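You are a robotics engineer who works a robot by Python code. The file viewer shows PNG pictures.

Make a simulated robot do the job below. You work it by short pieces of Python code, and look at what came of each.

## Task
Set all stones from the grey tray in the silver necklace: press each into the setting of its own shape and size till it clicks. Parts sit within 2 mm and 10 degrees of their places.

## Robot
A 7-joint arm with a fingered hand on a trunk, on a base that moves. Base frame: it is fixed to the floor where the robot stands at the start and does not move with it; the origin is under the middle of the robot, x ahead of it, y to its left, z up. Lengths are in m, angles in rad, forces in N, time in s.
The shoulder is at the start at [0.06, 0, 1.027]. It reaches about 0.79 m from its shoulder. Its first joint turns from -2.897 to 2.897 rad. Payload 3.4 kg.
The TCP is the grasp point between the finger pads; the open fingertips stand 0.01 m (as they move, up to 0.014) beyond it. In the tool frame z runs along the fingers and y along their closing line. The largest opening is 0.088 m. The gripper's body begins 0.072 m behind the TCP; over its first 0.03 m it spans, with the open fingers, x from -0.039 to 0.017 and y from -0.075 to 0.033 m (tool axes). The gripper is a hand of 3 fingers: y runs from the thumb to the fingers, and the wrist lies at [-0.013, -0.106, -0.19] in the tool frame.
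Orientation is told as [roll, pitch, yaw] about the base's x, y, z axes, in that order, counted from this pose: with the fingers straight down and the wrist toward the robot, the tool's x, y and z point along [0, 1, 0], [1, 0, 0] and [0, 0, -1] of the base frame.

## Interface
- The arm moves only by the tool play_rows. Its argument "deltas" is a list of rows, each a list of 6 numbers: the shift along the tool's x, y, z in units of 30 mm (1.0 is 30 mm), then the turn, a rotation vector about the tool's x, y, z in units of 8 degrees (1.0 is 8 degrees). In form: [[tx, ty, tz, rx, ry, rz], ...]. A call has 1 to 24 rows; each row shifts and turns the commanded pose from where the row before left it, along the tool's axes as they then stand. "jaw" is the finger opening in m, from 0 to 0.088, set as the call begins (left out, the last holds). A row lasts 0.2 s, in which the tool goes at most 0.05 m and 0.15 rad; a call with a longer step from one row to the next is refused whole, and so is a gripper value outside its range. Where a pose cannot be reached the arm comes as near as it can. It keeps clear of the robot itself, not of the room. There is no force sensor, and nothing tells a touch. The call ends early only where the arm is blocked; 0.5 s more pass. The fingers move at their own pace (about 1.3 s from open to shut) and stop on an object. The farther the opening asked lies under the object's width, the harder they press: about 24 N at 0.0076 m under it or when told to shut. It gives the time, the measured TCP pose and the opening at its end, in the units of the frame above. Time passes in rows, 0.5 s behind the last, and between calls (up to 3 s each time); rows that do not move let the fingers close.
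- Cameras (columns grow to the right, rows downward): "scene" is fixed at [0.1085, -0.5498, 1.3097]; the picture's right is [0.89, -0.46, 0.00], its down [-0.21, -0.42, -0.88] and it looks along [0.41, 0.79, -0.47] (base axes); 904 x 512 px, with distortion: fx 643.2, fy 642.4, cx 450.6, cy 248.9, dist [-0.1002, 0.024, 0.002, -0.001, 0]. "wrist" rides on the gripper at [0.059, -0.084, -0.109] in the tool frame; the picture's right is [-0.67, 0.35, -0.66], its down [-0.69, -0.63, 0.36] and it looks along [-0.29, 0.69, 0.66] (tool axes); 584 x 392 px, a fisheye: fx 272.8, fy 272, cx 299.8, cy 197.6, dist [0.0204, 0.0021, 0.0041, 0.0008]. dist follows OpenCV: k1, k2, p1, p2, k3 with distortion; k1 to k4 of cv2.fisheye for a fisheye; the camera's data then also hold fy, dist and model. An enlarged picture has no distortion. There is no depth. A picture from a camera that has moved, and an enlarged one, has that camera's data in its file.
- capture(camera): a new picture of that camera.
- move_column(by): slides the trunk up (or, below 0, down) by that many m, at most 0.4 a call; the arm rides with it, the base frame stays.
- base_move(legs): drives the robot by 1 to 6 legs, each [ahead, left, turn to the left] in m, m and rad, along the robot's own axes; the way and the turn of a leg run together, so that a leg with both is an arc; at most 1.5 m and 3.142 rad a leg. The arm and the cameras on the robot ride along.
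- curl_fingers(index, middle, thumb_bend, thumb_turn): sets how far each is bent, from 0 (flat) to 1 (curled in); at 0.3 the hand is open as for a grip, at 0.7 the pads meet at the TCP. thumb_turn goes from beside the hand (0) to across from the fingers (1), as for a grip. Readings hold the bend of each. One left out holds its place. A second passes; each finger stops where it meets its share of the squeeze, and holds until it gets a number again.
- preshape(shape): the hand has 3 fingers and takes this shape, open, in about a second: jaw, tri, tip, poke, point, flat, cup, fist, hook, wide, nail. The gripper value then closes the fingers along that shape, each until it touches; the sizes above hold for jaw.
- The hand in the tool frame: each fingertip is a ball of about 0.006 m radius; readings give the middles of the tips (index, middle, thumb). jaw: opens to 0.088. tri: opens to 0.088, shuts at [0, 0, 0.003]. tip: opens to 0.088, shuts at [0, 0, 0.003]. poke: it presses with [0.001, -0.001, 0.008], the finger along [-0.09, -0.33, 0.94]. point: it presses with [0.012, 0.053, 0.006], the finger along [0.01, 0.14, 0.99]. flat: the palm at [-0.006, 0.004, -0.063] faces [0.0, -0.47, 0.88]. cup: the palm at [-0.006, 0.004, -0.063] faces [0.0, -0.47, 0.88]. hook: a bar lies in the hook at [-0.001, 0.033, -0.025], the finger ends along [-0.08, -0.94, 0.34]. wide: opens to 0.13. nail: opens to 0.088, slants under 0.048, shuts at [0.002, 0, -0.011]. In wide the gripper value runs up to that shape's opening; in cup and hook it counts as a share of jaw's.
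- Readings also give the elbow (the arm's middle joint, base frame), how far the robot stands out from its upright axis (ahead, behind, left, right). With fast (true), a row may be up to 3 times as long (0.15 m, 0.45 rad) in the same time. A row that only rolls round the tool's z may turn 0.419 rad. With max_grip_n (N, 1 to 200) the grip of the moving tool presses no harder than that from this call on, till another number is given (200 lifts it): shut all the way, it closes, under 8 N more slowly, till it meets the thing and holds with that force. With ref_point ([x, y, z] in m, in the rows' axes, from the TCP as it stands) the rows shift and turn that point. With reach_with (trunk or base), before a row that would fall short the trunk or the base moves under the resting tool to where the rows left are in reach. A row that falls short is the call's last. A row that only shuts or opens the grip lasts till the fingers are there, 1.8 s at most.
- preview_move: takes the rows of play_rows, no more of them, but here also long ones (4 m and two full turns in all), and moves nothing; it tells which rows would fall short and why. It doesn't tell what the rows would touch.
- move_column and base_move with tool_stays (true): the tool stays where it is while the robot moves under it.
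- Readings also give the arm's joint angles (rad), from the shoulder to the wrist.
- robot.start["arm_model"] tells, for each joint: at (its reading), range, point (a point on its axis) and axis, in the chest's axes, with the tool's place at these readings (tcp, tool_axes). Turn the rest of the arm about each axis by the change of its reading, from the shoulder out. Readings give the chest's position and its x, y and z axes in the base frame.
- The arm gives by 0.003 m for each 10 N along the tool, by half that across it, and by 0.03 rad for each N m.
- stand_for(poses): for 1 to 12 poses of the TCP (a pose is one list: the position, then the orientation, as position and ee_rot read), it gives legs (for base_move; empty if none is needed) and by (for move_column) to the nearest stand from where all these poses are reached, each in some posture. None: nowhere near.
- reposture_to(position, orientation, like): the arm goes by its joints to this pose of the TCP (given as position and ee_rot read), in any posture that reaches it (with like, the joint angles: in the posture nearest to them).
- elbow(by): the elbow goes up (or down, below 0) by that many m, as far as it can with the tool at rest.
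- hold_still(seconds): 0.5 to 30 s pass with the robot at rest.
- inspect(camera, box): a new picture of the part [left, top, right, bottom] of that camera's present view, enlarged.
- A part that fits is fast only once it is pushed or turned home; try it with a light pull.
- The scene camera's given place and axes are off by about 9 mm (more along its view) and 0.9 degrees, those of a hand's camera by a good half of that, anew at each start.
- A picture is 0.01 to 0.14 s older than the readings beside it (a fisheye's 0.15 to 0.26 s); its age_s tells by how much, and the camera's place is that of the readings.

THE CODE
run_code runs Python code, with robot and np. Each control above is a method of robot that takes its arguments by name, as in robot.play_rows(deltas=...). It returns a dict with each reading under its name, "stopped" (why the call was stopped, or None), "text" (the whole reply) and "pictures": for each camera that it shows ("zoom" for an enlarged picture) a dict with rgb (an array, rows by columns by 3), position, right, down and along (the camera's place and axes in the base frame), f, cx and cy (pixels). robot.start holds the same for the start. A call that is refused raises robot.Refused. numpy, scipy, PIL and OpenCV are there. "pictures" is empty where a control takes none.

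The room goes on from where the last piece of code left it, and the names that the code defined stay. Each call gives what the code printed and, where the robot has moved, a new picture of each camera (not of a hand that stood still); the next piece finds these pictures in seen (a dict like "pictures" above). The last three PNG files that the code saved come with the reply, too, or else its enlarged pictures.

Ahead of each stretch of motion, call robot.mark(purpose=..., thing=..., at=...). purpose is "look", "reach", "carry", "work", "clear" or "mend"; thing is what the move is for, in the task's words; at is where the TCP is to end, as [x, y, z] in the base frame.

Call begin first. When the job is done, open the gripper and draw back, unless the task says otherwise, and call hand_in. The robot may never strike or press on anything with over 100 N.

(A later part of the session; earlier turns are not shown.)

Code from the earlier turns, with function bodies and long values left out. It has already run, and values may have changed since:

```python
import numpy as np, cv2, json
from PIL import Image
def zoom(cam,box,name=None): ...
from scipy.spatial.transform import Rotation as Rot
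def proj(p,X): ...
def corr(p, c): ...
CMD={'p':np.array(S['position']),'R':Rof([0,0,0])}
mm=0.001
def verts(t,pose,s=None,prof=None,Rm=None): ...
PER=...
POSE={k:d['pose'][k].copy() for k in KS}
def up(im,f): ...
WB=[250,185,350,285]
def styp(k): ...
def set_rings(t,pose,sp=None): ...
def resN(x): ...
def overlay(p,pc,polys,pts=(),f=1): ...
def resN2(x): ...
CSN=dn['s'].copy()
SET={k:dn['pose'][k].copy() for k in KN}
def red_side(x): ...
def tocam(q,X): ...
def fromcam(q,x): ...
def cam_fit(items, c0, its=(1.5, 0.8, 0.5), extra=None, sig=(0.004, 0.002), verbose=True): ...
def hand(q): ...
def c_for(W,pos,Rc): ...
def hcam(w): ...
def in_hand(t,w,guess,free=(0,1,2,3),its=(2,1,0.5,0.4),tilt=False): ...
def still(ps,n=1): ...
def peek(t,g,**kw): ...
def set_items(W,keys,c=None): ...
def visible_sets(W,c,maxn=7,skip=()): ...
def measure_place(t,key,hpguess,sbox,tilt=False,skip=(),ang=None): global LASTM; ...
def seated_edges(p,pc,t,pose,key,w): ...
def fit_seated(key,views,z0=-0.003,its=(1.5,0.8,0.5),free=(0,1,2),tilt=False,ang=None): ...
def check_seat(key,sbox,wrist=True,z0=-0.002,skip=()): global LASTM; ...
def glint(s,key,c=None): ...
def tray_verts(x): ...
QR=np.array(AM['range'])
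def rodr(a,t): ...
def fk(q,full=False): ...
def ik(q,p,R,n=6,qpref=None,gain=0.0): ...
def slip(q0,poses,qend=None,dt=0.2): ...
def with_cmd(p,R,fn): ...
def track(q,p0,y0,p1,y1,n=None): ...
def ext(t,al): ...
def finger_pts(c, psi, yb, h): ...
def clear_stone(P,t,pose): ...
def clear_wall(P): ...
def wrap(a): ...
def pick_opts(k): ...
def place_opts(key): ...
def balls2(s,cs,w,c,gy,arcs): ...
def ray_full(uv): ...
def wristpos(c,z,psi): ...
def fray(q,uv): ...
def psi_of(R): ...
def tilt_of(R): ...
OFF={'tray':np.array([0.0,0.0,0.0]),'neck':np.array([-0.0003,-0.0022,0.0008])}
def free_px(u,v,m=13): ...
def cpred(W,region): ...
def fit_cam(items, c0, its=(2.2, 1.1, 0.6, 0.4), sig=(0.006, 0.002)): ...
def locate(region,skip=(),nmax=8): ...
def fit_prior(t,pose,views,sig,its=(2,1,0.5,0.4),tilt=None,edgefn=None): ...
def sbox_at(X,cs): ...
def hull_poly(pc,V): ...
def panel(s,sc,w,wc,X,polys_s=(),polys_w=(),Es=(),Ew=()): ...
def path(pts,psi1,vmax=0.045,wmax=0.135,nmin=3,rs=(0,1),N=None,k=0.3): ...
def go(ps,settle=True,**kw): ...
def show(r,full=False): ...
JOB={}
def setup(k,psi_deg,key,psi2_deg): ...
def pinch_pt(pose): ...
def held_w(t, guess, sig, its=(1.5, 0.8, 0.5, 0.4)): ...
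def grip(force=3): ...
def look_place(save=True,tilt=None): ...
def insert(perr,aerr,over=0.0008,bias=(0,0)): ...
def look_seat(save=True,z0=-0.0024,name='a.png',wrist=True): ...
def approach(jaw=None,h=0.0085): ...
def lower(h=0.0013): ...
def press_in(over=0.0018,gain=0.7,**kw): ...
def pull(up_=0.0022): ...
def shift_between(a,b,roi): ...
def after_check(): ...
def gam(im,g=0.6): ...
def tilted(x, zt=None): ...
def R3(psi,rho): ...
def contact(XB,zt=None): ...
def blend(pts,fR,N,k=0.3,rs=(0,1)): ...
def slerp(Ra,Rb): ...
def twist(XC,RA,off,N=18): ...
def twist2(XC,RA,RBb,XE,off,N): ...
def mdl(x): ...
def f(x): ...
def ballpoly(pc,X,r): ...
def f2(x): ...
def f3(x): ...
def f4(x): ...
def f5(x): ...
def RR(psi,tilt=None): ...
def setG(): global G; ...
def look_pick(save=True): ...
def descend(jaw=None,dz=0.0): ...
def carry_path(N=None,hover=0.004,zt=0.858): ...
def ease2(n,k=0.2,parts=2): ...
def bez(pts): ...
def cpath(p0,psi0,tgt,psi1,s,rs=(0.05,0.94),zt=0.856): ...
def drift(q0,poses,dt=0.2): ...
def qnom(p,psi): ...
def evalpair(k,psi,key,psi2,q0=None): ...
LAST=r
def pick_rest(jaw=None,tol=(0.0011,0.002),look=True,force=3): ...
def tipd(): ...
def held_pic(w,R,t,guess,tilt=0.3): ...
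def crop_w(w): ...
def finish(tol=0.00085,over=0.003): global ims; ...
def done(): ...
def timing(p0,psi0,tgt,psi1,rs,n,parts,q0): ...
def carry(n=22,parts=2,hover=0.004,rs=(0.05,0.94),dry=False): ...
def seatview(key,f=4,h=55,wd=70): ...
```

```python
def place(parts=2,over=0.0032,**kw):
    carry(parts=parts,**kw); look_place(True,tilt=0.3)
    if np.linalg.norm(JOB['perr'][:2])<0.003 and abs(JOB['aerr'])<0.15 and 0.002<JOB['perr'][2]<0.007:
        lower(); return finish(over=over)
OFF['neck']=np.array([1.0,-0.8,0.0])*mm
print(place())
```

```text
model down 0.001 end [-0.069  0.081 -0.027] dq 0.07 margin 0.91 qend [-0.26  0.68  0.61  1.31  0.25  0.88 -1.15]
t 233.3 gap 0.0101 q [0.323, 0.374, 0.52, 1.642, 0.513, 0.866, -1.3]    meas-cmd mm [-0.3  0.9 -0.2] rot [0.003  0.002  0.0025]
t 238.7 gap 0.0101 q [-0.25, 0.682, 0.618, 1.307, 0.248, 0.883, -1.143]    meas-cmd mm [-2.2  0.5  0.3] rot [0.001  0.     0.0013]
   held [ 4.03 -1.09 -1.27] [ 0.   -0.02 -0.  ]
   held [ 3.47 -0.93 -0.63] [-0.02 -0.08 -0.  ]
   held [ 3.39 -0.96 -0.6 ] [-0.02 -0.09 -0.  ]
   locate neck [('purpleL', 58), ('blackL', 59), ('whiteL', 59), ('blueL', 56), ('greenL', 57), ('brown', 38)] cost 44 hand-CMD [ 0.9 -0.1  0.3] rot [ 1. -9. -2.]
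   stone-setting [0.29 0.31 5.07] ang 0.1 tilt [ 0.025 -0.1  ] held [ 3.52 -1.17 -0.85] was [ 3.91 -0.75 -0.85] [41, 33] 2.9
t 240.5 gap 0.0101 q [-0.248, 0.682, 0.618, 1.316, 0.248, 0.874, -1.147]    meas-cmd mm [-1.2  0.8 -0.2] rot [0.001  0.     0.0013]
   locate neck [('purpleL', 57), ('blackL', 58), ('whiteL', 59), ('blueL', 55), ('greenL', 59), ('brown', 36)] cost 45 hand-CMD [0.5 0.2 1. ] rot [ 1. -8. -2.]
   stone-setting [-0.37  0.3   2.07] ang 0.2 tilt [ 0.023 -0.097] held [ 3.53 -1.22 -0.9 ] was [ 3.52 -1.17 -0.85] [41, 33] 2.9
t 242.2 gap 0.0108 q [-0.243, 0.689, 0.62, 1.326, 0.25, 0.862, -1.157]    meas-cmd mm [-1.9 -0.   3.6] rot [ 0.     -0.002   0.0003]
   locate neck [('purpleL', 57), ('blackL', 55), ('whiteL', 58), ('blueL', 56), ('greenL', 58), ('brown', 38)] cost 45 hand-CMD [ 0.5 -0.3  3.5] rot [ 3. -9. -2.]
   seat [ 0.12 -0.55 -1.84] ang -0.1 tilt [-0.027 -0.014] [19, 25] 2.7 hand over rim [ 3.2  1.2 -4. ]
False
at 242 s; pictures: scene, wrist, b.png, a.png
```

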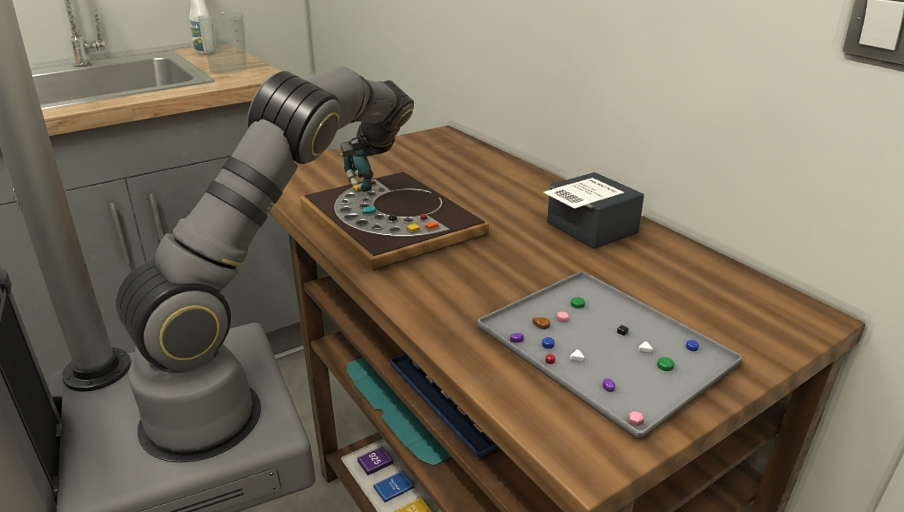

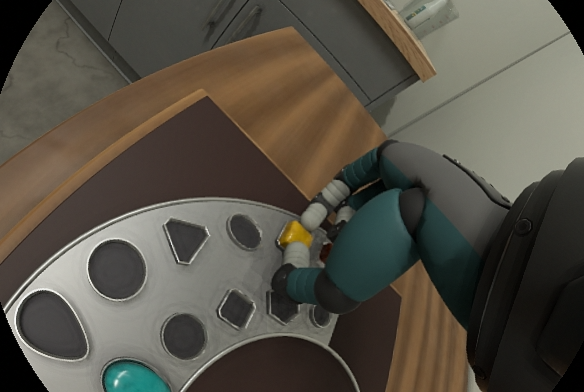

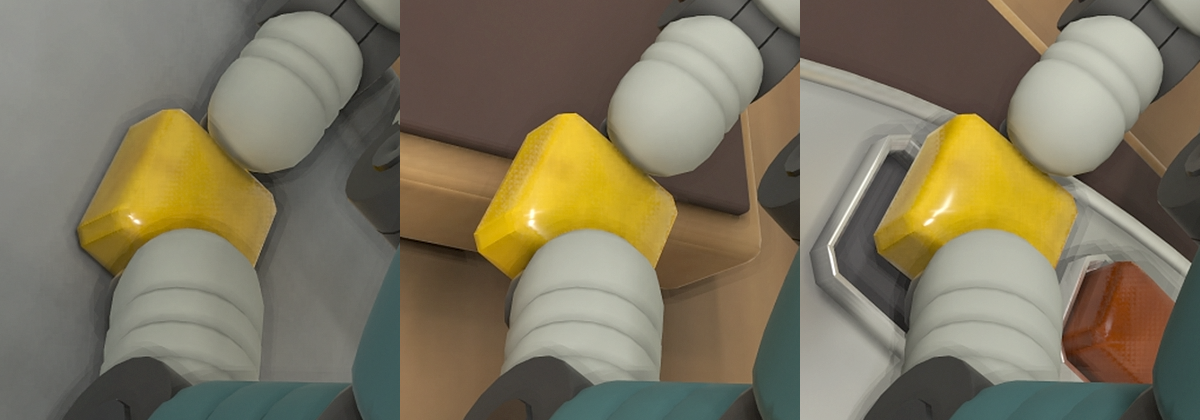

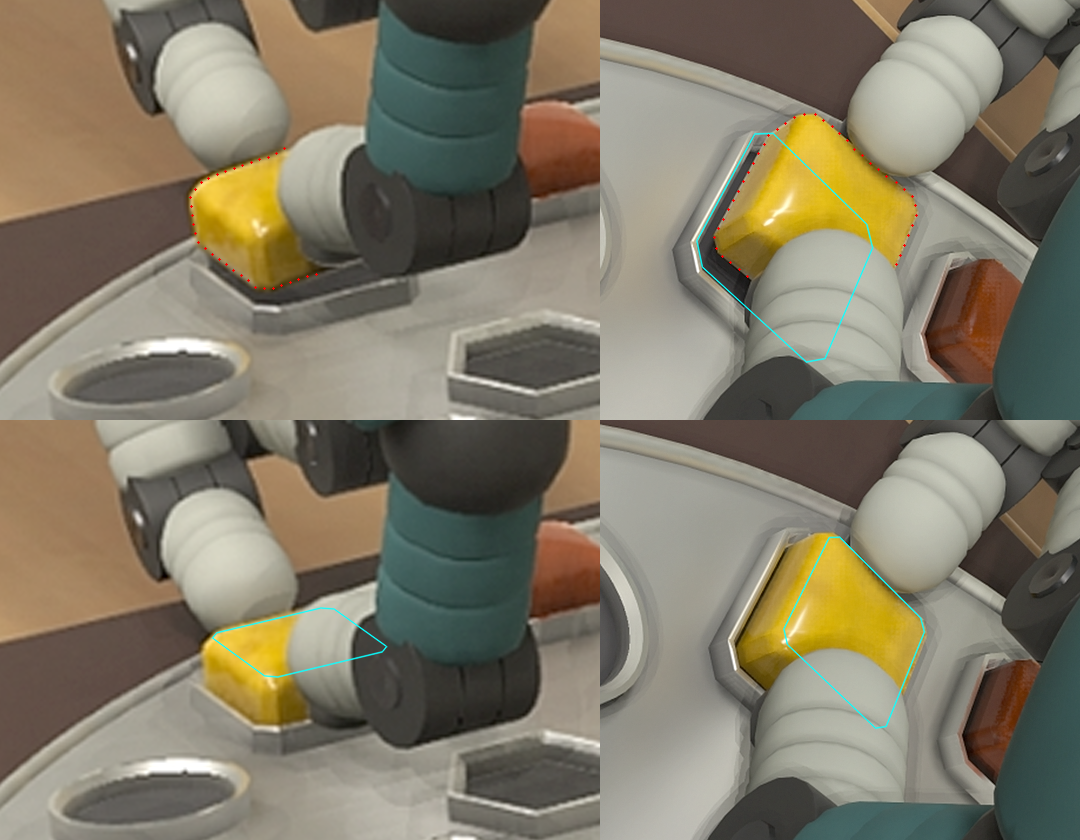

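```python
def look_seat(save=True,z0=-0.0024,name='a.png',wrist=True):
    key,t=JOB['key'],JOB['t']; L=locate('neck',skip=(key,)); w=zoom('wrist',WB); s=zoom('scene',sbox_at(SET[key][:3],CSN)); wc,sc=corr(w,L['c']),corr(s,CSN)
    free=(0,1,2,3) if t in PER else (0,1,2)
    x,o,ED=fit_seated(key,[(s,sc),(w,wc)],z0,free=free,tilt=True,its=(1.2,0.7,0.4))
    zs=[fit_seated(key,[v],z0,free=(2,),its=(1.2,0.7,0.4)) for v in [(s,sc),(w,wc)]]; zz=[(z_[0][0],len(z_[2][0][0])) for z_ in zs]
    print('   seat',((x[:3]+[0,0,z0])*1000).round(2),'ang',np.degrees(x[3]).round(1) if t in PER else '','tilt',x[-2:].round(3),[len(e[0]) for e in ED],round(o.cost,1),'z only',[(round((a+z0)*1000,2),n) for a,n in zz],'hand over rim',((L['hp']-SET[key][:3])*1000).round(1))
    V=verts(t,SET[key]-[0,0,0.0024,0]); n=len(V)//3
    JOB['im']=panel(s,sc,w,wc,SET[key][:3],polys_s=[V[2*n:]],polys_w=[V[2*n:]]); JOB['s'],JOB['w_'],JOB['L']=s,w,L
    if save: Image.fromarray(JOB['im']).save(name)
    x=x.copy(); nn=sum(n for a,n in zz)
    if nn>10 and np.linalg.norm(x[:2])<0.0008 and np.abs(x[-2:]).max()<0.08: x[2]=sum(a*n for a,n in zz)/nn
    return x
x=look_seat(False); ims=[JOB['im']]
if abs(x[2])<0.0004:
    d0=tipd(); x=pull(0.0024); ims.append(JOB['im']); print('   tips',d0,'->',tipd())
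Image.fromarray(gam(np.vstack(ims),0.8)).save('a.png')
```

```text
locate neck [('purpleL', 57), ('blackL', 55), ('whiteL', 58), ('blueL', 56), ('greenL', 58), ('brown', 35)] cost 44 hand-CMD [ 0.5 -0.3  3.5] rot [ 3. -9. -2.]
   seat [ 0.12 -0.55 -1.84] ang -0.1 tilt [-0.026 -0.014] [19, 25] 2.8 z only [(np.float64(-2.19), 18), (np.float64(-2.45), 24)] hand over rim [ 3.2  1.2 -4. ]
t 244.1 gap 0.0051 q [-0.244, 0.686, 0.618, 1.316, 0.248, 0.874, -1.15]    meas-cmd mm [-1.6 -1.   3.2] rot [-0.001   0.001   0.0013]
   locate neck [('purpleL', 58), ('blackL', 57), ('whiteL', 58), ('blueL', 56), ('greenL', 56), ('brown', 38)] cost 44 hand-CMD [ 0.9 -0.1  1.8] rot [ 2. -8. -2.]
   seat [ 0.09 -0.09 -2.3 ] ang 0.2 tilt [ 0.029 -0.001] [13, 12] 1.2 z only [(np.float64(-2.28), 13), (np.float64(-2.45), 11)] hand over rim [ 3.7  1.4 -0. ]
   tips 25.2 -> 18.5
at 244 s; pictures: scene, wrist, a.png
```

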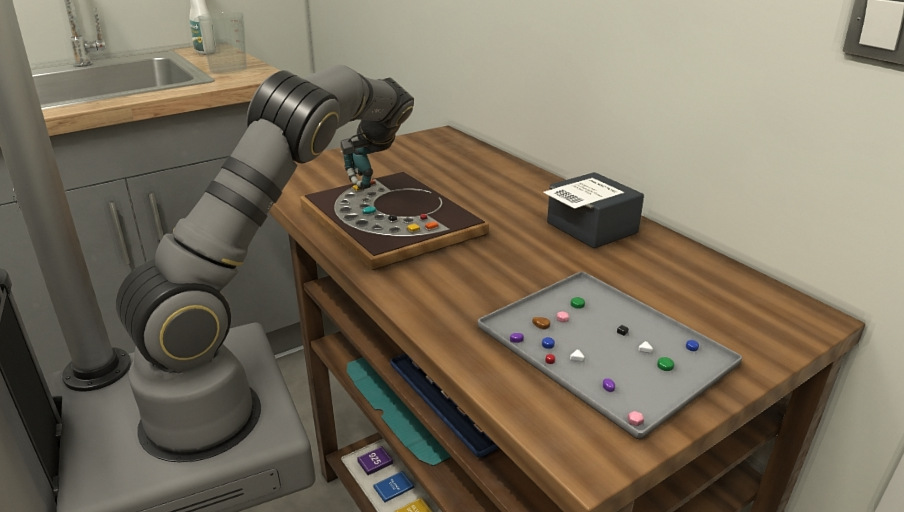

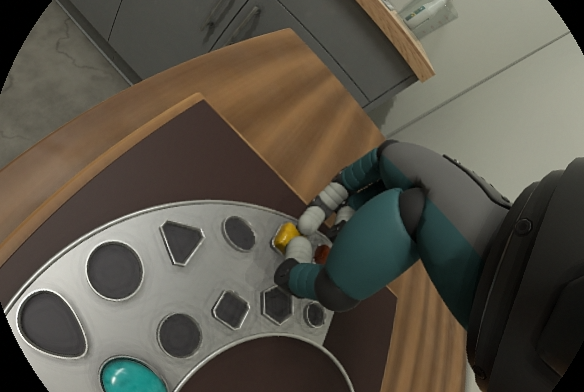

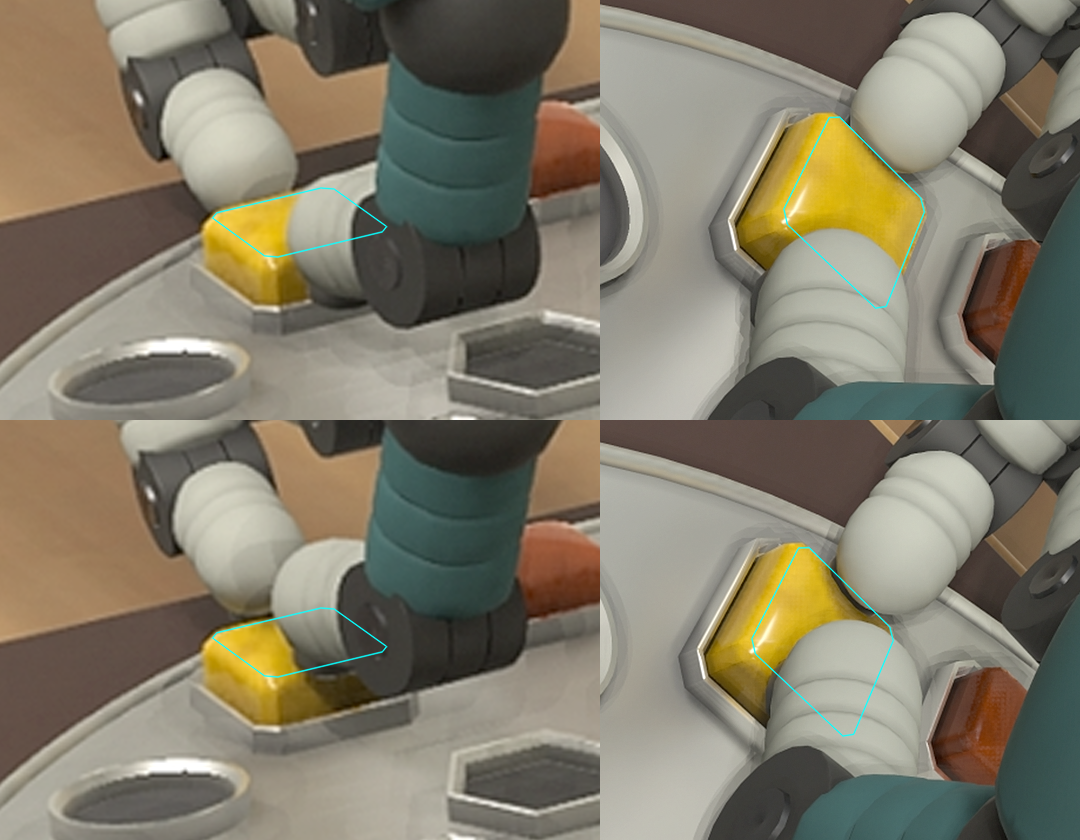

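```python
def nxt(k,a,key,b,extra=0.0035,**kw):
    done(); setup(k,a,key,b); approach(jaw=round(JOB['w']+extra,4)); look_pick(False); Image.fromarray(after_check()).save('b.png')
    if np.linalg.norm(JOB['err'][:2])<0.003: return pick_rest(look=False,**kw)
    Image.fromarray(JOB['im']).save('a.png'); return False
if nxt('pinkA',26,'pinkR',37.5): carry(dry=True)
```

```text
pinkA -> pinkR psi [26.2 37.5] w 15.5 wall 47.9 tray nbrs [('brown', np.float64(1.0))]
   rows 18 max dq 0.11 margin 0.71 every row is in reach

t 249.1 gap 0.0199 q [0.621, 0.387, 0.276, 1.728, 0.649, 0.679, -1.29]    meas-cmd mm [-0.   0.3 -0.9] rot [0.005  0.002  0.0071]
   locate tray [('brown', 49), ('blueA', 60), ('purpleA', 60), ('whiteB', 43), ('greenB', 46), ('blueB', 60)] cost 15 hand-CMD [ 0.2 -0.5 -1.5] rot [3. 2. 4.]
   stone-map [-0.09 -0.1   0.04] -0.2 [40, 30] 0.7
   to go [ 0.04 -0.05 -8.43] dpsi -0.4
   after yellowL z -2.23 33 0.5
t 250.6 gap 0.0199 q [0.627, 0.4, 0.281, 1.744, 0.661, 0.654, -1.312]    meas-cmd mm [-0.6  0.2 -0.9] rot [0.005  0.002  0.0071]
   locate tray [('brown', 35), ('blueA', 59), ('purpleA', 59), ('whiteB', 41), ('greenB', 46), ('blueB', 60)] cost 14 hand-CMD [-0.4  0.1 -2.5] rot [3. 2. 4.]
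   stone-map [-0.08 -0.11  0.05] -0.3 [43, 27] 0.8
   to go [ 0.62 -0.6   1.1 ] dpsi -0.5
   in tool axes [-0.81  0.32 -1.1 ]
   small correction
t 251.7 gap 0.0199 q [0.625, 0.401, 0.281, 1.737, 0.66, 0.658, -1.309]    meas-cmd mm [ 0.9  0.9 -1.6] rot [0.005  0.002  0.0071]
   locate tray [('brown', 37), ('blueA', 58), ('purpleA', 58), ('whiteB', 39), ('greenB', 47), ('blueB', 60)] cost 14 hand-CMD [ 0.   0.4 -2.4] rot [3. 2. 4.]
   stone-map [-0.08 -0.1   0.05] -0.2 [43, 28] 0.7
   to go [-0.3  -0.3  -0.02] dpsi -0.4
   in tool axes [-0.13 -0.41  0.01]
t 252.8 gap 0.0115 q [0.625, 0.401, 0.281, 1.737, 0.66, 0.658, -1.309]    meas-cmd mm [ 0.9  0.9 -1.6] rot [0.005  0.002  0.0071]
   before [ 3.67 -0.86 -0.79] -0.4 gripped [ 3.71 -0.51 -0.87] 2.5 39 3.0
   tips 24.6
   model down 0.005 end [-0.011  0.041 -0.008] dq 0.04 margin 0.53 qend [ 0.08  0.11  0.58  2.03  0.1   0.35 -0.23]
at 253 s; pictures: scene, wrist, b.png, a.png
```

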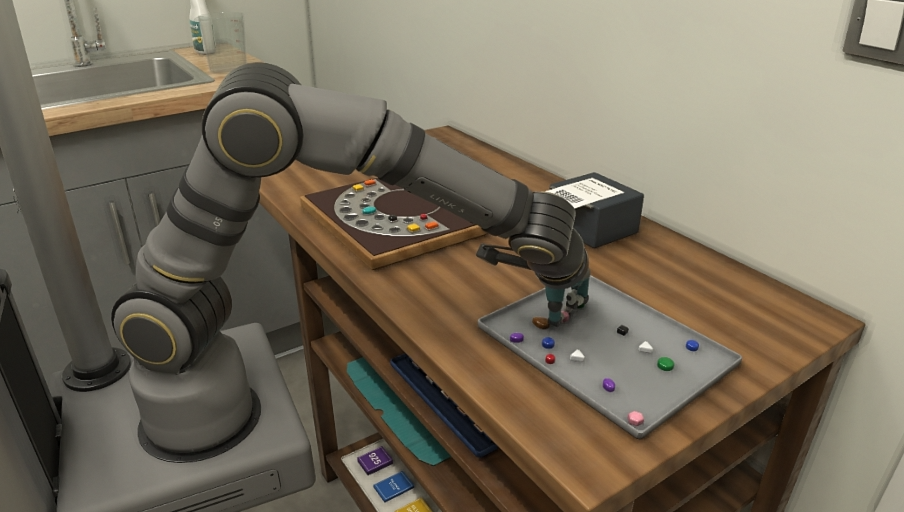

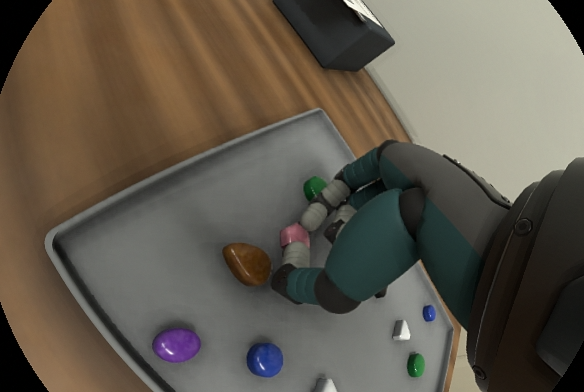

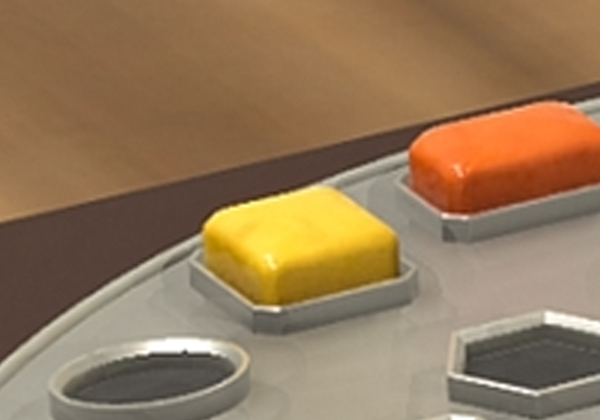

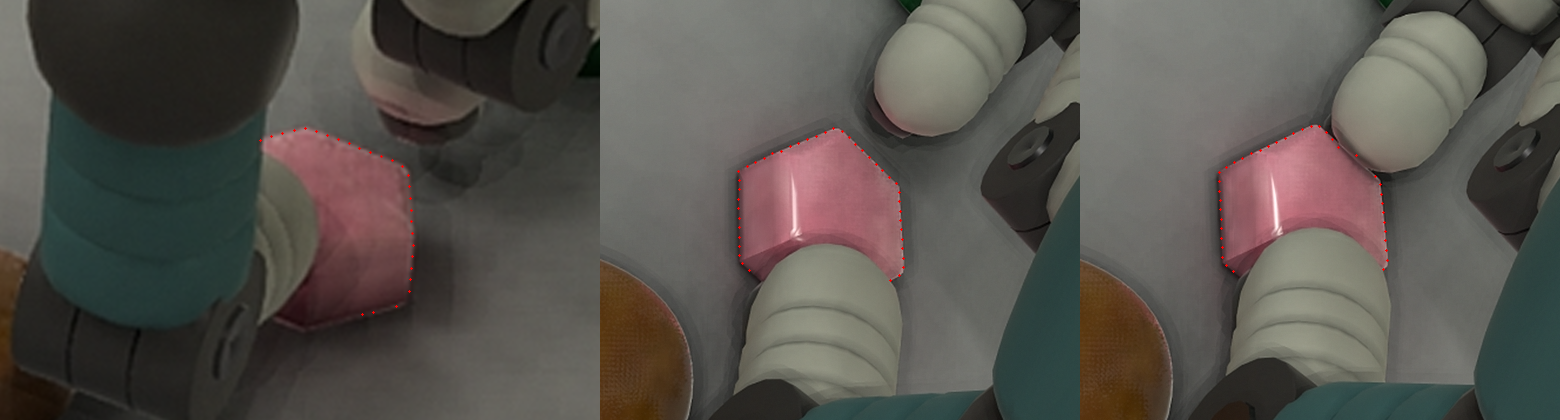

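```python
OFF['neck']=np.array([1.0,-0.8,-0.5])*mm
print(place())
```

```text
model down 0.005 end [-0.011  0.041 -0.008] dq 0.04 margin 0.53 qend [ 0.08  0.11  0.58  2.03  0.1   0.35 -0.23]
t 257.6 gap 0.0108 q [0.286, 0.033, 0.463, 2.025, 0.503, 0.51, -0.778]    meas-cmd mm [-0.5  1.3 -0.4] rot [0.001  0.     0.0023]
t 262.4 gap 0.0108 q [0.061, 0.105, 0.557, 2.032, 0.133, 0.353, -0.26]    meas-cmd mm [-1.7  1.3 -0.5] rot [ 0.006 -0.001  0.003]
   held [ 3.79 -0.66 -1.19] [-0.02 -0.01 -0.  ]
   held [ 3.78 -0.76 -1.07] [-0.04 -0.03 -0.  ]
   held [ 3.78 -0.82 -1.08] [-0.05 -0.04 -0.  ]
   locate neck [('blackR', 31), ('purpleR', 60), ('blueR', 59), ('whiteR', 56), ('teal', 33), ('greenR', 59), ('brown', 57), ('blueL', 59)] cost 48 hand-CMD [-2.1 -0.8 -0.3] rot [6. 3. 2.]
   stone-setting [-2.93 -0.28  4.88] ang 0.1 tilt [-0.046 -0.071] held [ 3.37 -0.55 -0.66] was [ 3.71 -0.51 -0.87] [39, 31] 2.1
t 264.2 gap 0.0108 q [0.058, 0.124, 0.553, 2.026, 0.12, 0.344, -0.257]    meas-cmd mm [-1.   1.  -1.7] rot [ 0.006 -0.001  0.003]
   locate neck [('blackR', 31), ('purpleR', 59), ('blueR', 59), ('whiteR', 59), ('teal', 32), ('greenR', 59), ('blueL', 59), ('brown', 57)] cost 46 hand-CMD [-1.7 -1.3 -0.3] rot [5. 2. 2.]
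   stone-setting [ 0.31 -0.53  1.24] ang 0.1 tilt [-0.052 -0.059] held [ 3.37 -0.61 -0.63] was [ 3.37 -0.55 -0.66] [38, 32] 2.2
t 265.9 gap 0.011 q [0.049, 0.136, 0.548, 2.03, 0.105, 0.326, -0.243]    meas-cmd mm [-1.5  0.9  1.8] rot [ 0.006 -0.003  0.003]
   locate neck [('blackR', 31), ('blueR', 59), ('whiteR', 60), ('teal', 32), ('greenR', 60), ('blueL', 60), ('brown', 58), ('blackL', 57)] cost 46 hand-CMD [-1.6 -0.9  1.8] rot [6. 2. 2.]
   seat [ 0.04  0.01 -2.35] ang 0.3 tilt [-0.     0.013] [21, 29] 2.0 z only [(np.float64(-2.22), 21), (np.float64(-2.35), 29)] hand over rim [ 2.7 -2.1 -4.1]
t 267.8 gap 0.0038 q [0.051, 0.127, 0.55, 2.023, 0.11, 0.34, -0.244]    meas-cmd mm [-0.5  2.6  1. ] rot [ 0.006 -0.003  0.003]
   locate neck [('blackR', 31), ('purpleR', 60), ('blueR', 60), ('whiteR', 59), ('teal', 32), ('greenR', 59), ('blueL', 59), ('brown', 57)] cost 48 hand-CMD [-1.  -0.4  0.8] rot [5. 1. 2.]
   seat [ 0.15  0.02 -2.34] ang 0.2 tilt [-0.012  0.013] [15, 11] 0.4 z only [(np.float64(-2.24), 17), (np.float64(-2.2), 11)] hand over rim [ 3.3 -1.6  0.5]
   tips 24.6 -> 13.8
True
at 268 s; pictures: scene, wrist, b.png, a.png
```

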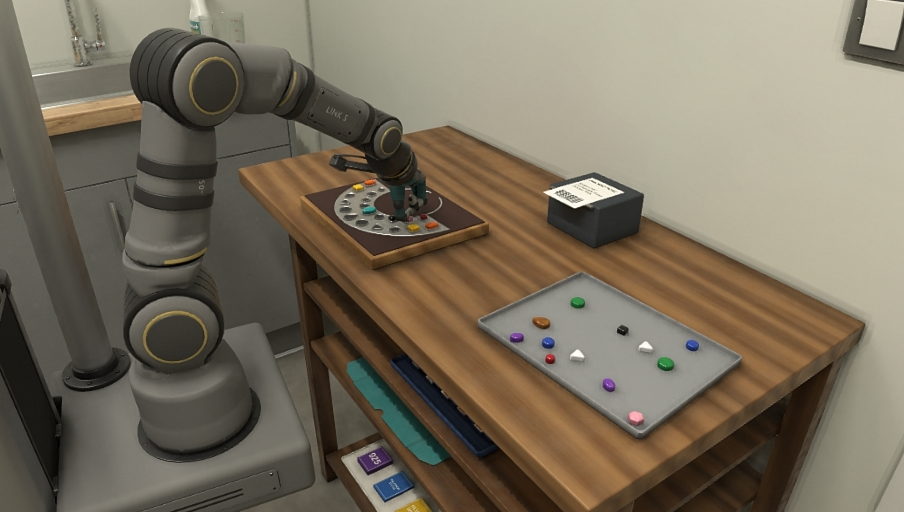

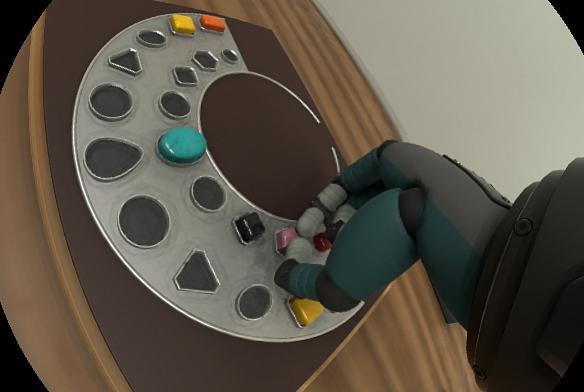

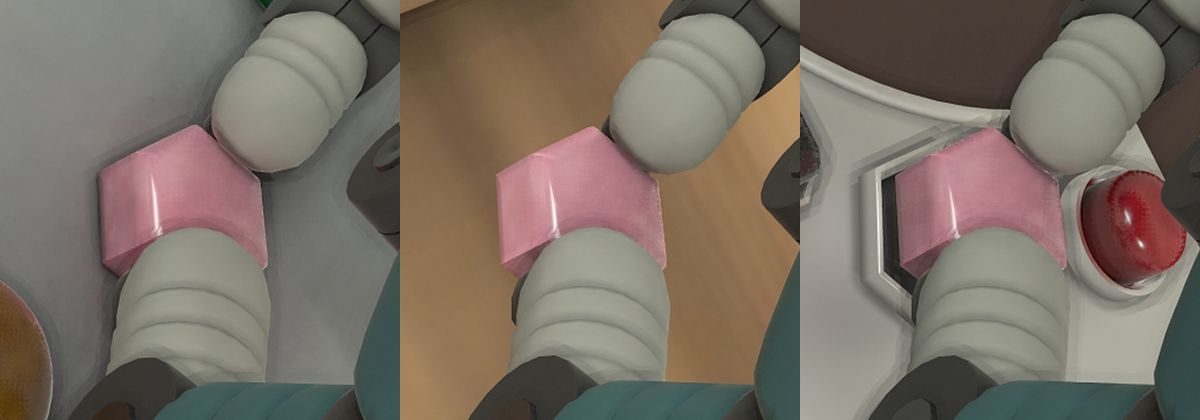

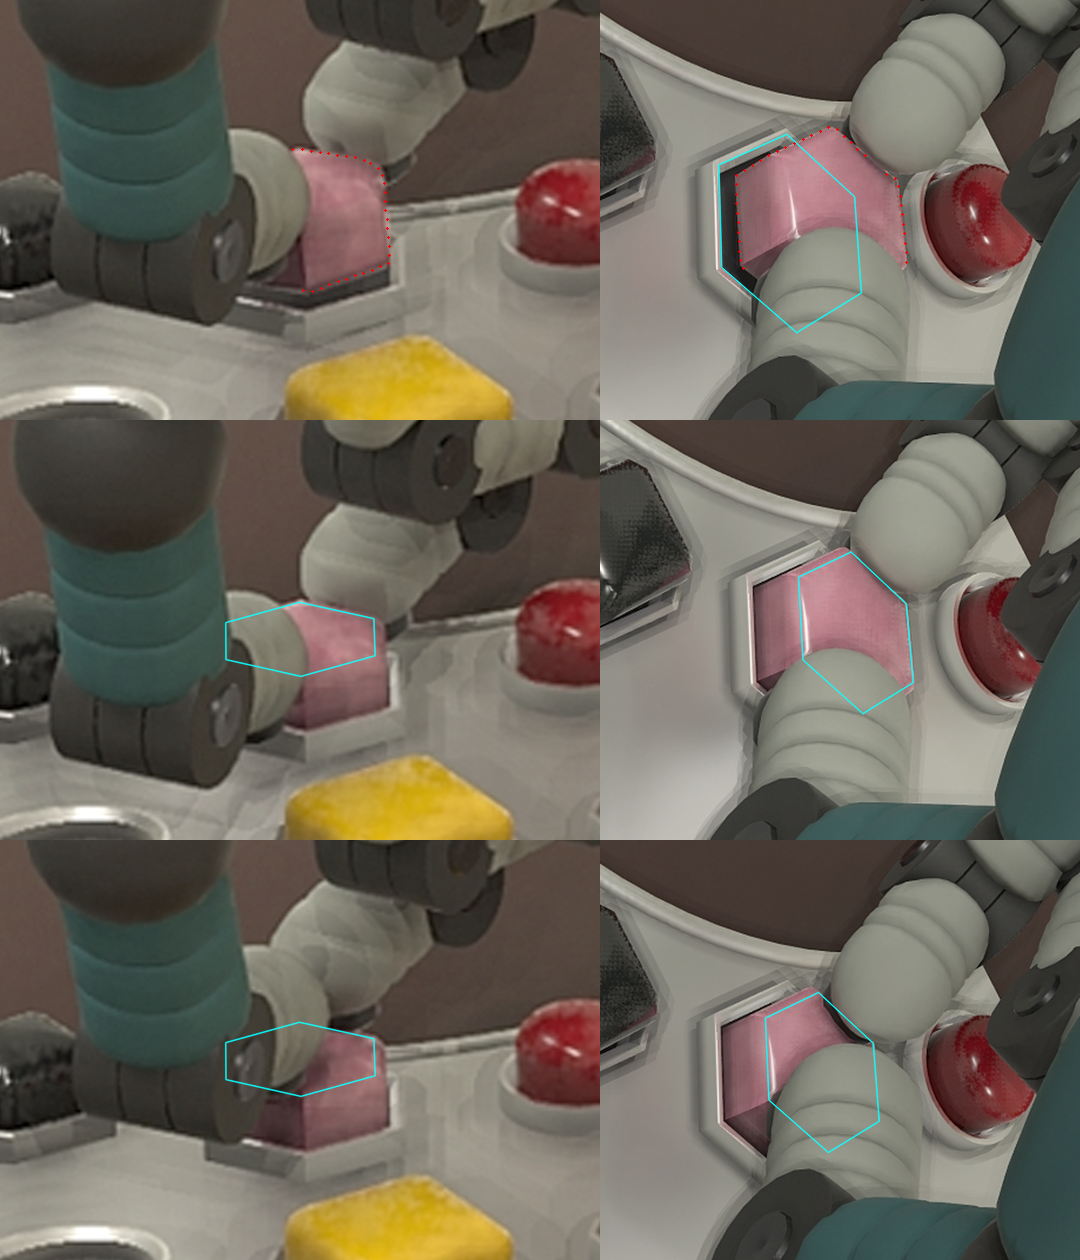

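```python
def evalnext(k,a,key,b,parts=2,rs=(0.05,0.94)):
    a,b=np.radians([a,b]); p0=POSE[k][:3]; q=np.array(LAST['joint angles']); c0,ps0=CMD['p'],psi_of(CMD['R'])
    for s_ in np.linspace(0,1,25)[1:]: q=ik(q,c0+(p0-c0)*s_+[0,0,0.04*np.sin(np.pi*s_)],RR(ps0+(a-ps0)*s_),n=3)
    tgt=SET[key][:3]+[0,0,0.004]; ps=cpath(p0,a,tgt,b,timing(p0,a,tgt,b,rs,22,parts,q),rs=rs); S,dd,qs=drift(q,[(p0,RR(a))]+ps)
    print(f'{k:8s}{np.degrees(a):6.0f} {key:8s}{np.degrees(b):7.1f} down {dd:.3f} end',S[-1].round(3),'margin',np.minimum(qs-QR[:,0],QR[:,1]-qs).min().round(2),'q0',q.round(1),'q1',qs[-1].round(1))
for a in [('whiteB',48,'whiteL',67.5),('whiteB',-72,'whiteL',7.5),('whiteB',-12,'whiteL',67.5),('whiteB',-12,'whiteR',67.5),('whiteA',51,'whiteL',67.5),('whiteA',51,'whiteR',67.5),('whiteA',-69,'whiteL',7.5),('whiteA',-69,'whiteL',-52.5),('whiteB',48,'whiteR',67.5)]: evalnext(*a)
for k in ('whiteA','whiteB'): print(k,[(round(np.degrees(o['psi'])),round(np.degrees(o['al']))) for o in pick_opts(k)])
for k in ('whiteL','whiteR'): print(k,[(round(np.degrees(o['psi'])),round(np.degrees(o['al']))) for o in place_opts(k)])
```

```text
whiteB      48 whiteL     67.5 down 0.007 end [-0.094  0.1   -0.061] margin 0.59 q0 [ 0.7  1.   0.3  0.8  0.4  1.3 -1.5] q1 [-0.1  0.3  0.7  1.9  0.2  0.4 -0.6]
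whiteB     -72 whiteL      7.5 down 0.002 end [ 0.081  0.064 -0.016] margin 0.54 q0 [ 0.2  0.7 -0.   1.3 -0.7  0.9  1.4] q1 [-0.5  0.3  0.5  1.8 -1.   0.8  1.5]
whiteB     -12 whiteL     67.5 down 0.005 end [-0.003  0.095 -0.027] margin 0.49 q0 [ 0.5  0.5  0.1  1.5  0.2  0.4 -0.4] q1 [-0.1  0.3  0.7  1.9  0.2  0.4 -0.6]
whiteB     -12 whiteR     67.5 down 0.002 end [-0.002  0.062 -0.02 ] margin 0.45 q0 [ 0.5  0.5  0.1  1.5  0.2  0.4 -0.4] q1 [ 0.4  0.   0.8  2.1  0.8  0.6 -1.3]
whiteA      51 whiteL     67.5 down 0.011 end [-0.083  0.064 -0.032] margin 0.49 q0 [ 0.8  0.6  0.2  1.5  0.6  1.1 -1.8] q1 [-0.1  0.3  0.7  1.9  0.2  0.4 -0.6]
whiteA      51 whiteR     67.5 down 0.003 end [-0.047  0.055 -0.028] margin 0.45 q0 [ 0.8  0.6  0.2  1.5  0.6  1.1 -1.8] q1 [ 0.3  0.   0.7  2.1  0.8  0.6 -1.3]
whiteA     -69 whiteL      7.5 down 0.004 end [ 0.059  0.059 -0.016] margin 0.41 q0 [ 0.4  0.3  0.2  1.8 -0.9  0.8  1.6] q1 [-0.3  0.3  0.8  1.8 -1.1  0.9  1.5]
whiteA     -69 whiteL    -52.5 down 0.003 end [ 0.119  0.009 -0.023] margin 0.25 q0 [ 0.4  0.3  0.2  1.8 -0.9  0.8  1.6] q1 [-0.7  0.8  0.7  1.2 -1.   1.7  2.3]
whiteB      48 whiteR     67.5 down 0.001 end [-0.055  0.086 -0.06 ] margin 0.45 q0 [ 0.7  1.   0.3  0.8  0.4  1.3 -1.5] q1 [ 0.4  0.   0.8  2.1  0.8  0.6 -1.3]
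whiteA [(51, 0), (-69, 240), (-9, 300)]
whiteB [(48, 0), (-72, 240), (-12, 300)]
whiteL [(-53, 120), (7, 180), (67, 240)]
whiteR [(-53, 120), (7, 180), (67, 240)]
at 268 s; pictures: none, as the robot has not moved
```

```python
GX=4.1
if nxt('whiteA',51,'whiteL',67.5): carry(dry=True)
```

```text
whiteA -> whiteL psi [51.  67.5] w 15.1 wall 16.8 tray nbrs []
   rows 15 max dq 0.25 margin 0.53 every row is in reach

t 271.7 gap 0.0184 q [0.7, 0.59, 0.129, 1.41, 0.66, 1.178, -1.758]    meas-cmd mm [ 1.1  0.1 -1.3] rot [ 0.007  -0.003   0.0051]
   locate tray [('redA', 57), ('blueA', 55), ('purpleB', 57), ('brown', 56), ('purpleA', 49), ('greenB', 54), ('greenA', 57), ('blueB', 60)] cost 14 hand-CMD [ 0.8 -0.5 -2.9] rot [6. 3. 2.]
   stone-map [-0.13  0.05  0.12] -0.4 [31, 18] 2.6
   to go [-1.32  0.73 -8.03] dpsi -0.6
   after pinkR z -2.48 38 3.1
t 273.2 gap 0.0184 q [0.703, 0.592, 0.131, 1.431, 0.665, 1.162, -1.773]    meas-cmd mm [0.5 0.2 0.5] rot [ 0.007  -0.003   0.0051]
   locate tray [('redA', 55), ('blueA', 53), ('purpleB', 53), ('brown', 55), ('purpleA', 53), ('greenB', 54), ('greenA', 56), ('blueB', 60)] cost 15 hand-CMD [ 0.1 -0.7 -1.6] rot [5. 3. 3.]
   stone-map [-0.15  0.07  0.12] -0.4 [37, 20] 3.6
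   to go [ 0.64  0.2  -1.27] dpsi -0.6
   in tool axes [-0.38  0.52  1.29]
   small correction
t 274.3 gap 0.0184 q [0.705, 0.592, 0.131, 1.433, 0.665, 1.159, -1.775]    meas-cmd mm [-1.3  0.6 -2.5] rot [ 0.007  -0.003   0.0051]
   locate tray [('redA', 55), ('blueA', 54), ('purpleB', 51), ('brown', 54), ('purpleA', 50), ('greenB', 56), ('greenA', 55), ('blueB', 60)] cost 14 hand-CMD [-0.6 -0.8 -1.9] rot [5. 3. 3.]
   stone-map [-0.15  0.08  0.13] -0.3 [39, 18] 3.7
   to go [0.82 0.17 0.03] dpsi -0.5
   in tool axes [-0.53  0.65 -0.01]
t 275.4 gap 0.0105 q [0.705, 0.592, 0.131, 1.433, 0.665, 1.159, -1.775]    meas-cmd mm [-1.3  0.5 -2.6] rot [ 0.007  -0.003   0.0051]
   before [ 3.58 -1.71 -0.87] -0.5 gripped [ 3.92 -1.49 -0.89] 5.8 32 2.3
   tips 22.7
   model down 0.011 end [-0.083  0.066 -0.026] dq 0.08 margin 0.49 qend [-0.16  0.25  0.63  1.89  0.19  0.42 -0.51]
at 275 s; pictures: scene, wrist, b.png, a.png
```

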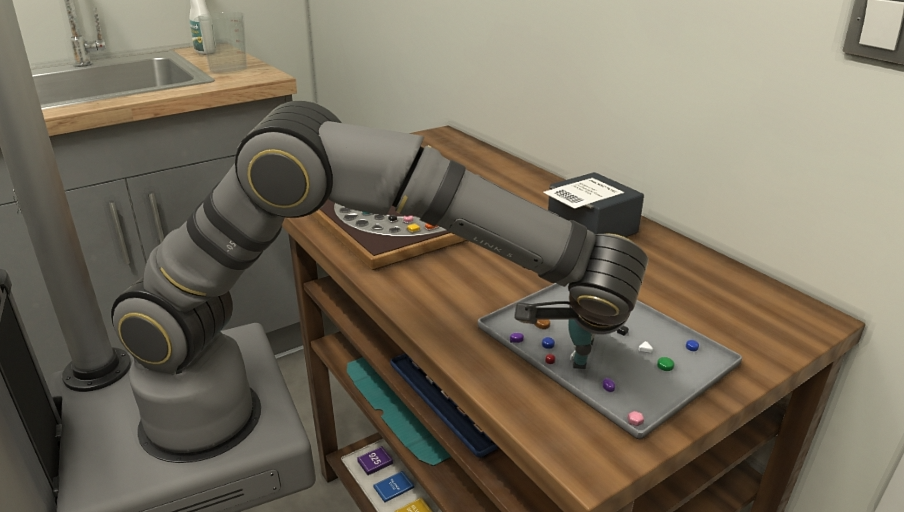

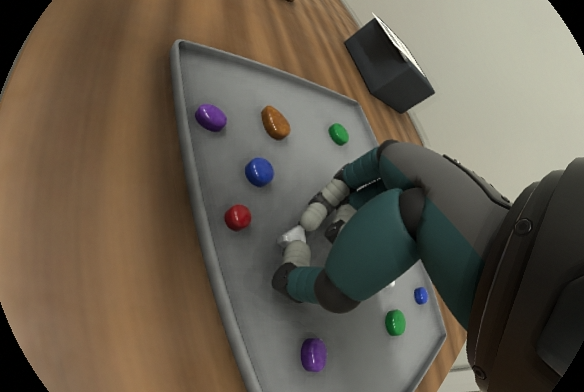

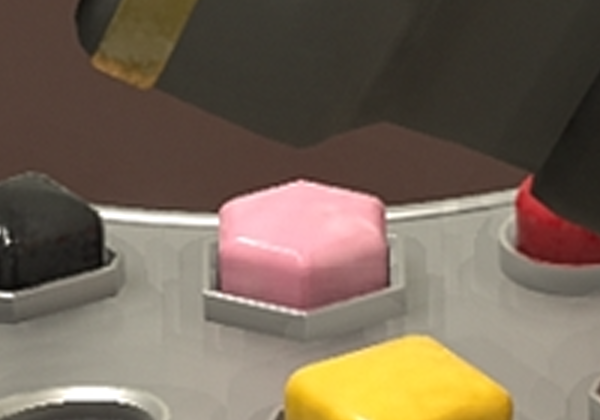

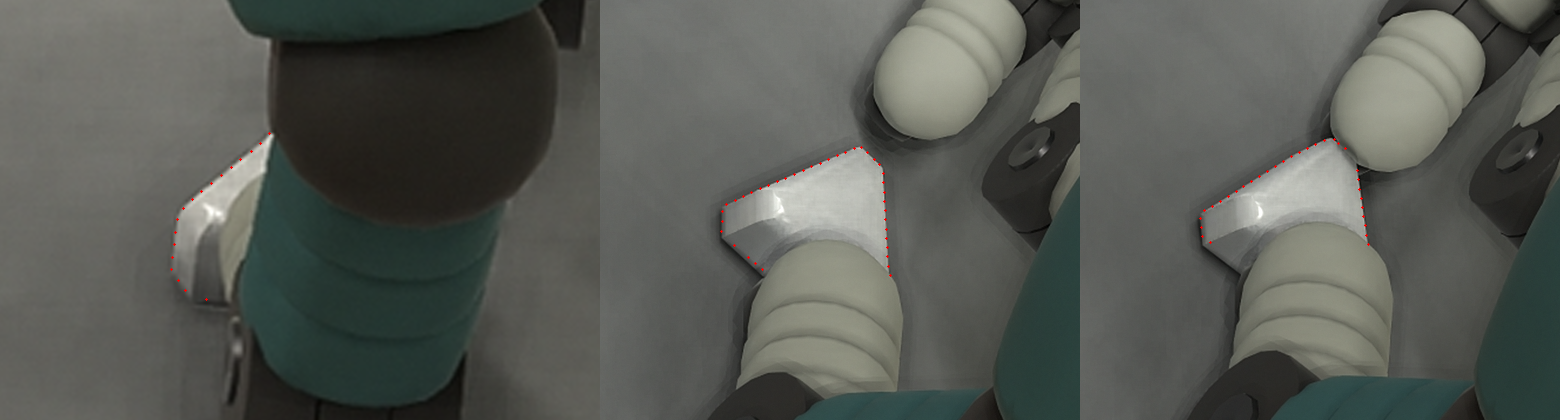

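```python
OFF['neck']=np.array([0.0,-0.6,-0.3])*mm
carry(); look_place(True,tilt=0.3)
```

```text
model down 0.012 end [-0.083  0.067 -0.026] dq 0.08 margin 0.49 qend [-0.15  0.24  0.64  1.9   0.19  0.41 -0.51]
t 280.3 gap 0.0103 q [0.311, -0.014, 0.442, 2.073, 0.773, 0.777, -1.367]    meas-cmd mm [-1.2  0.5 -0.1] rot [ 0.001   0.003  -0.0016]
t 285.1 gap 0.0103 q [-0.168, 0.232, 0.621, 1.902, 0.232, 0.417, -0.545]    meas-cmd mm [-1.8  0.8  0. ] rot [ 0.001  -0.002   0.0046]
   held [ 3.91 -1.48 -0.96] [-0.   -0.02 -0.  ]
   held [ 3.94 -1.51 -1.  ] [-0.08 -0.2  -0.01]
   held [ 3.82 -1.55 -0.76] [-0.02 -0.21 -0.01]
   locate neck [('teal', 33), ('brown', 59)] cost 9 hand-CMD [-1.  -0.4 -0.5] rot [0. 3. 3.]
   stone-setting [-1.77  0.28  4.82] ang 0.5 tilt [ 0.009 -0.014] held [ 4.66 -1.75 -1.03] was [ 3.92 -1.49 -0.89] [31, 9] 1.9
at 286 s; pictures: scene, wrist, b.png, a.png
```

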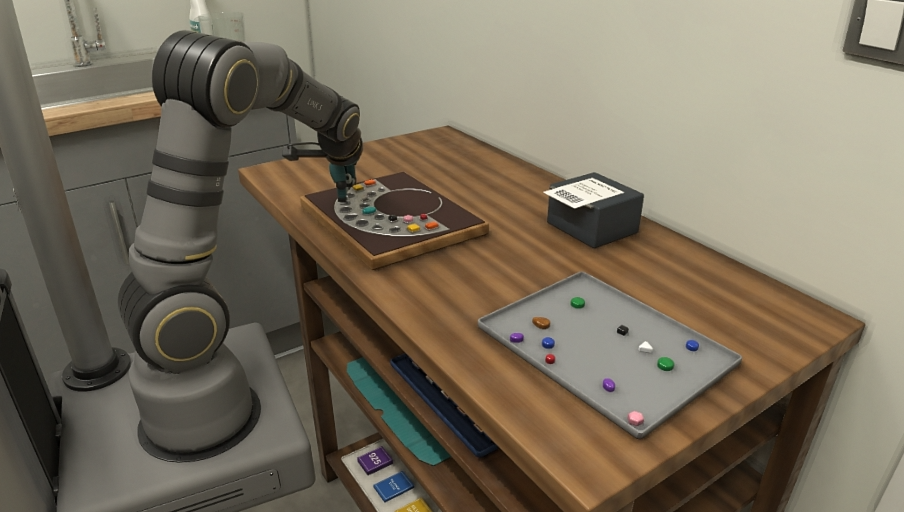

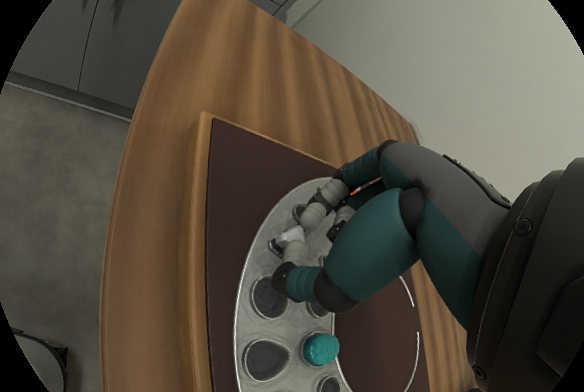

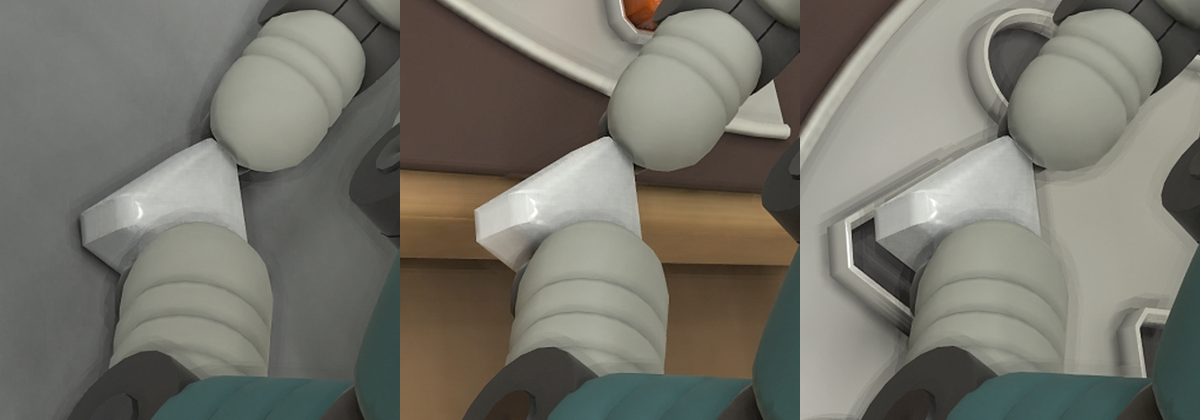

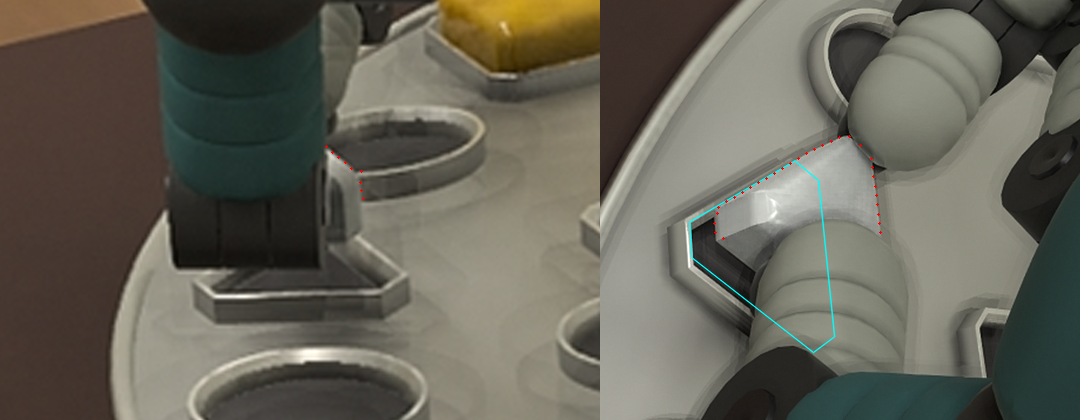

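```python
L=JOB['L']; s,w=JOB['s'],JOB['w_']; sc,wc=corr(s,CSN),corr(w,L['c']); R=L['hR']
V1=verts('white',JOB['pr'],Rm=Rot.from_rotvec([0.009,-0.014,0]).as_matrix())
V2=verts('white',np.r_[L['hp']+R@np.array([3.82,-1.55,-0.76])*mm,JOB['pr'][3]],Rm=Rot.from_rotvec(R@np.array([-0.02,-0.21,0])).as_matrix())
out=[]
for V in (None,V1,V2):
    P_=[] if V is None else [V[:6],V[6:12],V[12:]]
    out.append(gam(panel(s,sc,w,wc,SET['whiteL'][:3],polys_s=P_,polys_w=P_),0.8))
Image.fromarray(np.vstack(out)).save('a.png')
```

```text
at 286 s; pictures: a.png
```

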